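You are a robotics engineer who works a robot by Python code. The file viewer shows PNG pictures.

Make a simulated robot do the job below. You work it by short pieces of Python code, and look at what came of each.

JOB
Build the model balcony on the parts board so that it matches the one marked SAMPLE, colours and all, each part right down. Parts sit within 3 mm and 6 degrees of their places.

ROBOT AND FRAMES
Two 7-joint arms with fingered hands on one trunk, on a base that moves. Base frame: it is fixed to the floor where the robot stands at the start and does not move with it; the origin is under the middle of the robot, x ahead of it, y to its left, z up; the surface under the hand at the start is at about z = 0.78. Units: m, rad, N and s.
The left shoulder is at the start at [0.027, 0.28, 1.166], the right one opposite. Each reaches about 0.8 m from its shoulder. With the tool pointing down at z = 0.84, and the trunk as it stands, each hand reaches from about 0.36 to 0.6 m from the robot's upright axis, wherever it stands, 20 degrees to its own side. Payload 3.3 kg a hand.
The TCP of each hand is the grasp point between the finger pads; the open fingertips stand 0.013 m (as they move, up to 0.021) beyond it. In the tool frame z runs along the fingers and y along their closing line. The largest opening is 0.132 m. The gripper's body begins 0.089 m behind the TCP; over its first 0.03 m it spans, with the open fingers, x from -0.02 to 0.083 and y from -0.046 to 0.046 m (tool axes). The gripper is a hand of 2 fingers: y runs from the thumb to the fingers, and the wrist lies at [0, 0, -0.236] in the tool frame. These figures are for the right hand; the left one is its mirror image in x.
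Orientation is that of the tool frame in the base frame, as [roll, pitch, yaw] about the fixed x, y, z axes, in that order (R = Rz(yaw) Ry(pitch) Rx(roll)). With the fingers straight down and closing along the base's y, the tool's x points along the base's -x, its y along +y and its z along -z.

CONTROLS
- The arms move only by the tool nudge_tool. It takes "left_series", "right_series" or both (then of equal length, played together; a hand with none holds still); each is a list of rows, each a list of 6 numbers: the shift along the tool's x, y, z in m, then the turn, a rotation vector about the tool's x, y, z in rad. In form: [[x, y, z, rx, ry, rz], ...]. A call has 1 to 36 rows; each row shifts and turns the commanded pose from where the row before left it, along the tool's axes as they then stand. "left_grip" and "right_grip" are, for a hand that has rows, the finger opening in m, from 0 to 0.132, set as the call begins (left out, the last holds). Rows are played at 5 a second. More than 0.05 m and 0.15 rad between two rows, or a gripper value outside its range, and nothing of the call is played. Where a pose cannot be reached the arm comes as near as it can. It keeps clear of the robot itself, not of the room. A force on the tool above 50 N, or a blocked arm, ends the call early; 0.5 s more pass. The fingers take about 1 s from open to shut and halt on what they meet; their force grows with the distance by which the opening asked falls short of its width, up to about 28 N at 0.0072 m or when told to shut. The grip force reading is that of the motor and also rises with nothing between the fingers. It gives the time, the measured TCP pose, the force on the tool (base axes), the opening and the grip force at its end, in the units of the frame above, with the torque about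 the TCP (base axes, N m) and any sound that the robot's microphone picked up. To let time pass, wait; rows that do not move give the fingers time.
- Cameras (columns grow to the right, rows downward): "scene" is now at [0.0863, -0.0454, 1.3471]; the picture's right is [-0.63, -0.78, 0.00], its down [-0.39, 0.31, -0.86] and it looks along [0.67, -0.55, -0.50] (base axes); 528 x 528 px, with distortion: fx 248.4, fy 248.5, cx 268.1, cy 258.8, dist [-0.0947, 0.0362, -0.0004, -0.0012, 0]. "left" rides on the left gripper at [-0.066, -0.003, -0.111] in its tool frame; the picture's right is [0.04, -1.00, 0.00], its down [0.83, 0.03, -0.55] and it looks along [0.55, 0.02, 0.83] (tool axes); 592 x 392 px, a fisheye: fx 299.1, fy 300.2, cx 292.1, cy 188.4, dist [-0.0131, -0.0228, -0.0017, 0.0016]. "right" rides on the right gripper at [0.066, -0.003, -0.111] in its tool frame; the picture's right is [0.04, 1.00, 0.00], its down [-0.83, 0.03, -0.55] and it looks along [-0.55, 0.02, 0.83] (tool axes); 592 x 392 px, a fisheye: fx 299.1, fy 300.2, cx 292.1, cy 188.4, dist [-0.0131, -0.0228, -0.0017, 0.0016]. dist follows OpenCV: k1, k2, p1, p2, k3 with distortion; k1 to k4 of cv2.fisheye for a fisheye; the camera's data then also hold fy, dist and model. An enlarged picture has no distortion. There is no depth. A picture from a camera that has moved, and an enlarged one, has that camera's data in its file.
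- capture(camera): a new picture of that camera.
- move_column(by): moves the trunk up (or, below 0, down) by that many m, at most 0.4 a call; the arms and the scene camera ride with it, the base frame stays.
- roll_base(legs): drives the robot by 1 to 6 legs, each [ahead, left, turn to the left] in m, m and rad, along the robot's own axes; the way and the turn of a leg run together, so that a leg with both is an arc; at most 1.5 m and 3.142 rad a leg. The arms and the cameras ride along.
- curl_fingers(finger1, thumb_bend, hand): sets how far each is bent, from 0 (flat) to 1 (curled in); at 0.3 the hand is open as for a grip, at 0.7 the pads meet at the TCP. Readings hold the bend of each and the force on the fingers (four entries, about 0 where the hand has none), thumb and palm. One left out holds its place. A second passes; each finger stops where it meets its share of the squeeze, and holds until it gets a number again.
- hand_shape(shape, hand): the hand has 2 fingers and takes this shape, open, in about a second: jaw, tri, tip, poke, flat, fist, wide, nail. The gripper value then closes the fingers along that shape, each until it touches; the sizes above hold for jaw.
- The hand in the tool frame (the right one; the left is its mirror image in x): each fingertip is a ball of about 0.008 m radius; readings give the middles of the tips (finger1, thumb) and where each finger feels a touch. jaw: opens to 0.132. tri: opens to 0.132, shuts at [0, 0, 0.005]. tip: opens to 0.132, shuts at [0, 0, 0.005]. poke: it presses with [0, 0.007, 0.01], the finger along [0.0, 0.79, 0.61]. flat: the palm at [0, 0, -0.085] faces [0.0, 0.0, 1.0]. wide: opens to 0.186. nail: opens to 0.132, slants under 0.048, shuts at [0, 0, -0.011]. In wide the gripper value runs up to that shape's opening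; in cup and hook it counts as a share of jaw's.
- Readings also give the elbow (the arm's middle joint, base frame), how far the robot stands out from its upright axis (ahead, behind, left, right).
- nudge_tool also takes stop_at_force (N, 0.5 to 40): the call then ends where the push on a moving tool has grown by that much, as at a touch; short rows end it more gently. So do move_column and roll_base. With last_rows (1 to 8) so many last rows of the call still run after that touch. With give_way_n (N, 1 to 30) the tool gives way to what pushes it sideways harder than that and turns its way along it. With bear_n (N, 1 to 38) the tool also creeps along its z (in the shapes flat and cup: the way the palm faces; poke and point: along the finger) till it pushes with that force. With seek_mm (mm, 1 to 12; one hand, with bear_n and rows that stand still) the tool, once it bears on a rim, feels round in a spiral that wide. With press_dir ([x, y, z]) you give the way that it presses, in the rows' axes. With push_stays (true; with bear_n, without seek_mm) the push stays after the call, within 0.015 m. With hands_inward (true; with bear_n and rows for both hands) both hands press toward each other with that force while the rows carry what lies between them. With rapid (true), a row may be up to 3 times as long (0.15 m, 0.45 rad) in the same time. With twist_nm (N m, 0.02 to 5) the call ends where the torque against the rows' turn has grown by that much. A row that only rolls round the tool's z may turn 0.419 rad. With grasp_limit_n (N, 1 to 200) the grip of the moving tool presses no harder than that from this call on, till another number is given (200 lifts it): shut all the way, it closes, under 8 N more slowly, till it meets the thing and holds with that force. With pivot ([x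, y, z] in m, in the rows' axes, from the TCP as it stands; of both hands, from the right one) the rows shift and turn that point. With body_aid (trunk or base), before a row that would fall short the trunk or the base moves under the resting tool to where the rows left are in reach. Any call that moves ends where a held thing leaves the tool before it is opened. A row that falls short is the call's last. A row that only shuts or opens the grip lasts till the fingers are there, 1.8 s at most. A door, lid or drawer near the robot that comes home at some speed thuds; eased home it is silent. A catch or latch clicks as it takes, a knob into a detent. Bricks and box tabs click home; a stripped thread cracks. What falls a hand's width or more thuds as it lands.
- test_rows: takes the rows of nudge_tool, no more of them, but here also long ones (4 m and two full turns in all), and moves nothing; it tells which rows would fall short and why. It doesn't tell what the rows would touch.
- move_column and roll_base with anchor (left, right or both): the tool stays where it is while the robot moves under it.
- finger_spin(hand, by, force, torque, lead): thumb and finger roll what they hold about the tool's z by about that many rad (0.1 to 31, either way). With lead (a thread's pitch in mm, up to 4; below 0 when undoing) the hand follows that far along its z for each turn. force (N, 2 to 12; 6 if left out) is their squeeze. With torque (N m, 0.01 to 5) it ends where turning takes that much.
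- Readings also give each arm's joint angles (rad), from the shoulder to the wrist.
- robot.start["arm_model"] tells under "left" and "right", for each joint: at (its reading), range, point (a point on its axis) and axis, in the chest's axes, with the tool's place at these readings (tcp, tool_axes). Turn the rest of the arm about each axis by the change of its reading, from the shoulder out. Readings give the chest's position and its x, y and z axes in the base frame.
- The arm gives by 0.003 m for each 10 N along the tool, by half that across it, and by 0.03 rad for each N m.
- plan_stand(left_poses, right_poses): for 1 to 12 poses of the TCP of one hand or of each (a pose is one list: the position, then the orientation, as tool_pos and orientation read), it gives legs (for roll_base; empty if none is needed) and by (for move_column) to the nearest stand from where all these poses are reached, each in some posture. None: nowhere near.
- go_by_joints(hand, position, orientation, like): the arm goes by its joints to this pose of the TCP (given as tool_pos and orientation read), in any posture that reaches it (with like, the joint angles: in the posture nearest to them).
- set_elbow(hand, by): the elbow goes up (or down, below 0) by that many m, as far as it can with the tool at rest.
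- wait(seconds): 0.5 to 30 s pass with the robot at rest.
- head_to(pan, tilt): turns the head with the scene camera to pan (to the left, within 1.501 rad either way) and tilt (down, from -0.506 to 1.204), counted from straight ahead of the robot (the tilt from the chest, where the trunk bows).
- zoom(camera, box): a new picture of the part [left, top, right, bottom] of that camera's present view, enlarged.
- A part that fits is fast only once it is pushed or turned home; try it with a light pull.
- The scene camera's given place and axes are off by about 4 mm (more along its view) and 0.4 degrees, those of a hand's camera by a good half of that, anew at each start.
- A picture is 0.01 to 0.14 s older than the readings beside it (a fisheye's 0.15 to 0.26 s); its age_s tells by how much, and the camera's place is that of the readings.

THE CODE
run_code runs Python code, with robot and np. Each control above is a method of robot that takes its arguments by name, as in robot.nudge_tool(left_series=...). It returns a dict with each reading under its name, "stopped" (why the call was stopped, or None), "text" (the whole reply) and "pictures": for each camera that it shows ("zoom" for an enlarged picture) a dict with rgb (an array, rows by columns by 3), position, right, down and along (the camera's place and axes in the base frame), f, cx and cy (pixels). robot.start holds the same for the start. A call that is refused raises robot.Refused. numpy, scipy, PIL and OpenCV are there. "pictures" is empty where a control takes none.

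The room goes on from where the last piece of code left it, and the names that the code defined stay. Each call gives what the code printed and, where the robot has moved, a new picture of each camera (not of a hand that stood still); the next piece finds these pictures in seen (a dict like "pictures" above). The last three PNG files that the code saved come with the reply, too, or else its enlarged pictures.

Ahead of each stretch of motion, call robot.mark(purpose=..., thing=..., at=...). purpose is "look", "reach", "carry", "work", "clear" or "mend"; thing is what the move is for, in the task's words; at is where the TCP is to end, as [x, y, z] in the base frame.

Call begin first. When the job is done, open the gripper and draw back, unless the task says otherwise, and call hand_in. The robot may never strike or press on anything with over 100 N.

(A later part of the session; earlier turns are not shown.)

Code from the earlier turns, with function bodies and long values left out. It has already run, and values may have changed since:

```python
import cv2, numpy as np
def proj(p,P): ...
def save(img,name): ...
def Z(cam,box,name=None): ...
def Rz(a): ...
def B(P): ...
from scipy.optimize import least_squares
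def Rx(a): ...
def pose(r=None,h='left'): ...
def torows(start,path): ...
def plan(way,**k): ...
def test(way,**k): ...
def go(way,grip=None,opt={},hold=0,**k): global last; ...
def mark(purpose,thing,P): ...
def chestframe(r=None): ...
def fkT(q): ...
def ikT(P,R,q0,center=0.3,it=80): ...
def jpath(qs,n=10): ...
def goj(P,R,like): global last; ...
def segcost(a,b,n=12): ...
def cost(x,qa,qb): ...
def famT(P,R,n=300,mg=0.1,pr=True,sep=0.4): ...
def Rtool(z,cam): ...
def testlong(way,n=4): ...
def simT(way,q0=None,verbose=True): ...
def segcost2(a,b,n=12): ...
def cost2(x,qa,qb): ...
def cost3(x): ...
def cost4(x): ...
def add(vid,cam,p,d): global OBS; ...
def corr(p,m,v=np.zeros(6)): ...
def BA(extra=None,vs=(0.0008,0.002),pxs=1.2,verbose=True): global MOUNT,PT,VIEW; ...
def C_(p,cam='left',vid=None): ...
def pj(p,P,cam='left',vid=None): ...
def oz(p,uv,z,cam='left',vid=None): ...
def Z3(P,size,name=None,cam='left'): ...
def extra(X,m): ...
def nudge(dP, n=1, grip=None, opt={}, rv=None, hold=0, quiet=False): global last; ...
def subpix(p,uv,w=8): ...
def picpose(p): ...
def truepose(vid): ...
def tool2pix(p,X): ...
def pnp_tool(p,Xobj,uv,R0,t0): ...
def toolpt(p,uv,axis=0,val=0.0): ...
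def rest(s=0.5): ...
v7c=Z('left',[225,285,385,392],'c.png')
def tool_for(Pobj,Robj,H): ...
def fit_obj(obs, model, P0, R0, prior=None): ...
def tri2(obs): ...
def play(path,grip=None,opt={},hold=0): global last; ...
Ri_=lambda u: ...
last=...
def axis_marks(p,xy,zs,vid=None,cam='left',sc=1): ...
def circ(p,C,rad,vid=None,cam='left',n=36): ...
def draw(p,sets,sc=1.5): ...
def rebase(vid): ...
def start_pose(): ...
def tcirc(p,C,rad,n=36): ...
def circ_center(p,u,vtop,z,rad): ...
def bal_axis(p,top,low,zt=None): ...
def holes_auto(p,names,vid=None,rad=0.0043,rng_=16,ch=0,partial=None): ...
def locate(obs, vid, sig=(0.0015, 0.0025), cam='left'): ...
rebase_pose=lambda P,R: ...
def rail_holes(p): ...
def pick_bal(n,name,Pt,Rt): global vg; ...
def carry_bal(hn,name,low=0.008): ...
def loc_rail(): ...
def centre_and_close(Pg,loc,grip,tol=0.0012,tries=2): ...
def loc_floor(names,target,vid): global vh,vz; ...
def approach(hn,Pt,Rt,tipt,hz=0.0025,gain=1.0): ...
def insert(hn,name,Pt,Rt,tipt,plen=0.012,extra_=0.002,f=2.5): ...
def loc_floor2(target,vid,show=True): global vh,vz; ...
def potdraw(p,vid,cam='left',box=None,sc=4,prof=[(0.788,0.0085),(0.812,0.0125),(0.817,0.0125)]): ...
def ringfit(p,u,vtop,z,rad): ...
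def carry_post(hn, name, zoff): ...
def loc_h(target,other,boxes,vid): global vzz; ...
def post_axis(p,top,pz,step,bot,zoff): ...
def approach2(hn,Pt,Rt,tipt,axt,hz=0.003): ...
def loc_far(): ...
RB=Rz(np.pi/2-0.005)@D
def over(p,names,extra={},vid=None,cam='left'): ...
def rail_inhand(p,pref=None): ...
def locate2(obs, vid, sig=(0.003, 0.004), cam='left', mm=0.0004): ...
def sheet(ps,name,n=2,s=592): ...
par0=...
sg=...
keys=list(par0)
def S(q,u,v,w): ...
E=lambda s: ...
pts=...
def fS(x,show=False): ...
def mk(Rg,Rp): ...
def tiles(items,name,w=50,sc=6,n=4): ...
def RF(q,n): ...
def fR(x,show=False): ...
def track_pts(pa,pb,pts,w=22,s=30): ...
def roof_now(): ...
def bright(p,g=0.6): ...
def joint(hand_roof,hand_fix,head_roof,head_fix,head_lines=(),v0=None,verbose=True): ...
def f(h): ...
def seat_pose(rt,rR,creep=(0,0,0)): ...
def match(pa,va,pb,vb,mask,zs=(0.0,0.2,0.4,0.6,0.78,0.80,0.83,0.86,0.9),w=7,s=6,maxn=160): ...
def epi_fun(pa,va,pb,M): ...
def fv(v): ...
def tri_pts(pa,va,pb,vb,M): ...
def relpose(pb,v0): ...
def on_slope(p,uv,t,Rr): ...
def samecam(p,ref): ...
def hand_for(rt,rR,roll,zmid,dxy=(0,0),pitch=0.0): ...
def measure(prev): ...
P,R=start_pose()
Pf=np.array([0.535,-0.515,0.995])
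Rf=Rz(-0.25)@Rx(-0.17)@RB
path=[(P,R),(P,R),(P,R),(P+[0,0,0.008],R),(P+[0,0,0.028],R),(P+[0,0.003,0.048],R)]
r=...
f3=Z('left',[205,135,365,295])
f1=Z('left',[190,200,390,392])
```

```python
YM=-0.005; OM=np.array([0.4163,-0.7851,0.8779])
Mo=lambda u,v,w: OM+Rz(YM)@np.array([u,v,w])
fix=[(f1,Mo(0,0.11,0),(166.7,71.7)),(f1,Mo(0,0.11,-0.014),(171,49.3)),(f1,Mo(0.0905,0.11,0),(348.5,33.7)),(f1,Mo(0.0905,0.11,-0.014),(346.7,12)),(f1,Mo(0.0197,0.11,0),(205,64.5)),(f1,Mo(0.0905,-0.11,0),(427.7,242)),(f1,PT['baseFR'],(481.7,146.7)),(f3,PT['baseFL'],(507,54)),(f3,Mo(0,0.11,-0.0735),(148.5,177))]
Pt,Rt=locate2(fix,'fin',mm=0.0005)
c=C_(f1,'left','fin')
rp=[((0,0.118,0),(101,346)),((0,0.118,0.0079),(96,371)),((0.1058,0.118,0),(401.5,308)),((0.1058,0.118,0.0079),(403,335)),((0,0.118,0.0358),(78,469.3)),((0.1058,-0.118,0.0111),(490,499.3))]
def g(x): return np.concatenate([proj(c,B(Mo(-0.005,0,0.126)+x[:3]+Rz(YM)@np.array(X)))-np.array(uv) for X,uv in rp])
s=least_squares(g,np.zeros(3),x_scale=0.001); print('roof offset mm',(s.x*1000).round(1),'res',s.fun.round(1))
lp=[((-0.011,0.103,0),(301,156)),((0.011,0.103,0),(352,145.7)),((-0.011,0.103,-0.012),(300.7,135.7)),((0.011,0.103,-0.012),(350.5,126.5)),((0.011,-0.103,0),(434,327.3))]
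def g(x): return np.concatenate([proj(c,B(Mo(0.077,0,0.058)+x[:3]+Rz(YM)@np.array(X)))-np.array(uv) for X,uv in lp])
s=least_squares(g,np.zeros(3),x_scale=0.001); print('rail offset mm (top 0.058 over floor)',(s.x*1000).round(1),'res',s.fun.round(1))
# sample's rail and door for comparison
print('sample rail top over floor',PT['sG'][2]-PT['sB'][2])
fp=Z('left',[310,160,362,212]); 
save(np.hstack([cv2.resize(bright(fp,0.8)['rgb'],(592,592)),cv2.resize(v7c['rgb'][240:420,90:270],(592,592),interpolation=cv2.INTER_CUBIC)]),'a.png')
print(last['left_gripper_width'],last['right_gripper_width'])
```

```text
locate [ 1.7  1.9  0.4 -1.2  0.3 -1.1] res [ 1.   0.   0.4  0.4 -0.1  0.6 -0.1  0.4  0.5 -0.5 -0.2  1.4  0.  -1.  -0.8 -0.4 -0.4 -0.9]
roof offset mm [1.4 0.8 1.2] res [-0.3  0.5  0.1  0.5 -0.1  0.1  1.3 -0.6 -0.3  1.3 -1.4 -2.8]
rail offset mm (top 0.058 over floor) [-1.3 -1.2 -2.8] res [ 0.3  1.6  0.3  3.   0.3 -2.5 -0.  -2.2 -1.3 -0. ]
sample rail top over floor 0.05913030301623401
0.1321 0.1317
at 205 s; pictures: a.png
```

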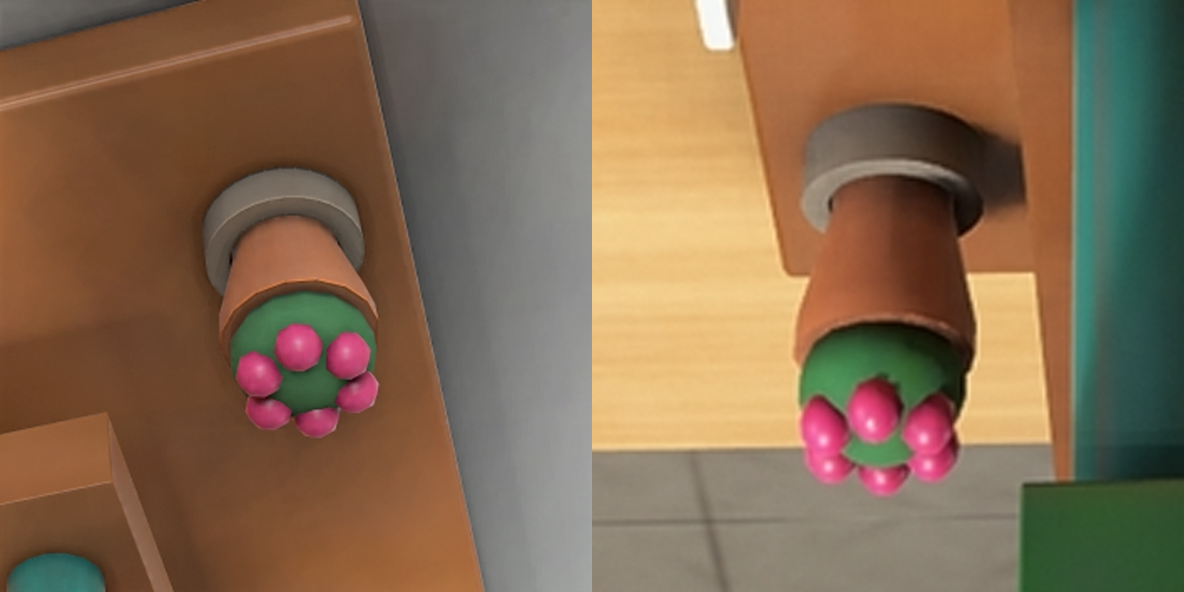

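```python
sS=least_squares(fS,np.zeros(len(keys)+30),loss='soft_l1'); x=sS.x; q={k:par0[k]+x[i]*sg[k] for i,k in enumerate(keys)}
cams=[corr(p,MOUNT[cam],VIEW[vid]+x[len(keys)+6*j:len(keys)+6*j+6]*np.repeat((0.003,0.004),3)) for j,(vid,cam,p,ob) in enumerate(pts)]
so=[(1,(1,1),(245.7,222.5)),(1,(1,0),(248,236)),(1,(-1,1),(294.5,204.5)),(1,(-1,0),(295.3,218.5)),(2,(1,1),(337,163)),(2,(-1,1),(440,228)),(3,(1,1),(125,191)),(3,(-1,1),(176,205))]
def g(y): return np.concatenate([(proj(cams[j],B(S(q,y[0]+a*0.011,0.103,y[1]-(1-b)*y[2])))-np.array(uv))/(1 if j==1 else 2) for j,(a,b),uv in so])
s=least_squares(g,[0.077,0.057,0.011],x_scale=0.001,loss='soft_l1'); print('sample rail u,top,thick',s.x.round(4),s.fun.round(1))
def g(y): return np.concatenate([proj(c,B(Mo(y[0]+X[0],X[1],y[1]-(y[2] if X[2]<0 else 0))))-np.array(uv) for X,uv in lp])
s=least_squares(g,[0.077,0.057,0.011],x_scale=0.001); print('model rail u,top,thick',s.x.round(4),s.fun.round(1))
```

```text
sample rail u,top,thick [0.0768 0.055  0.0095] [-0.  -0.3 -0.2  0.2 -0.4 -0.2  0.4 -0.2 -0.2  0.6 -1.5  1.2  0.4 -2.3  0.8 -1. ]
model rail u,top,thick [0.076  0.0551 0.0099] [ 0.2 -0.2  0.3  1.1  0.2 -0.1  0.3  0.1 -1.2 -0.9]
at 205 s; pictures: none, as the robot has not moved
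```

Request:
hand_in()

```text
Handed in.
```

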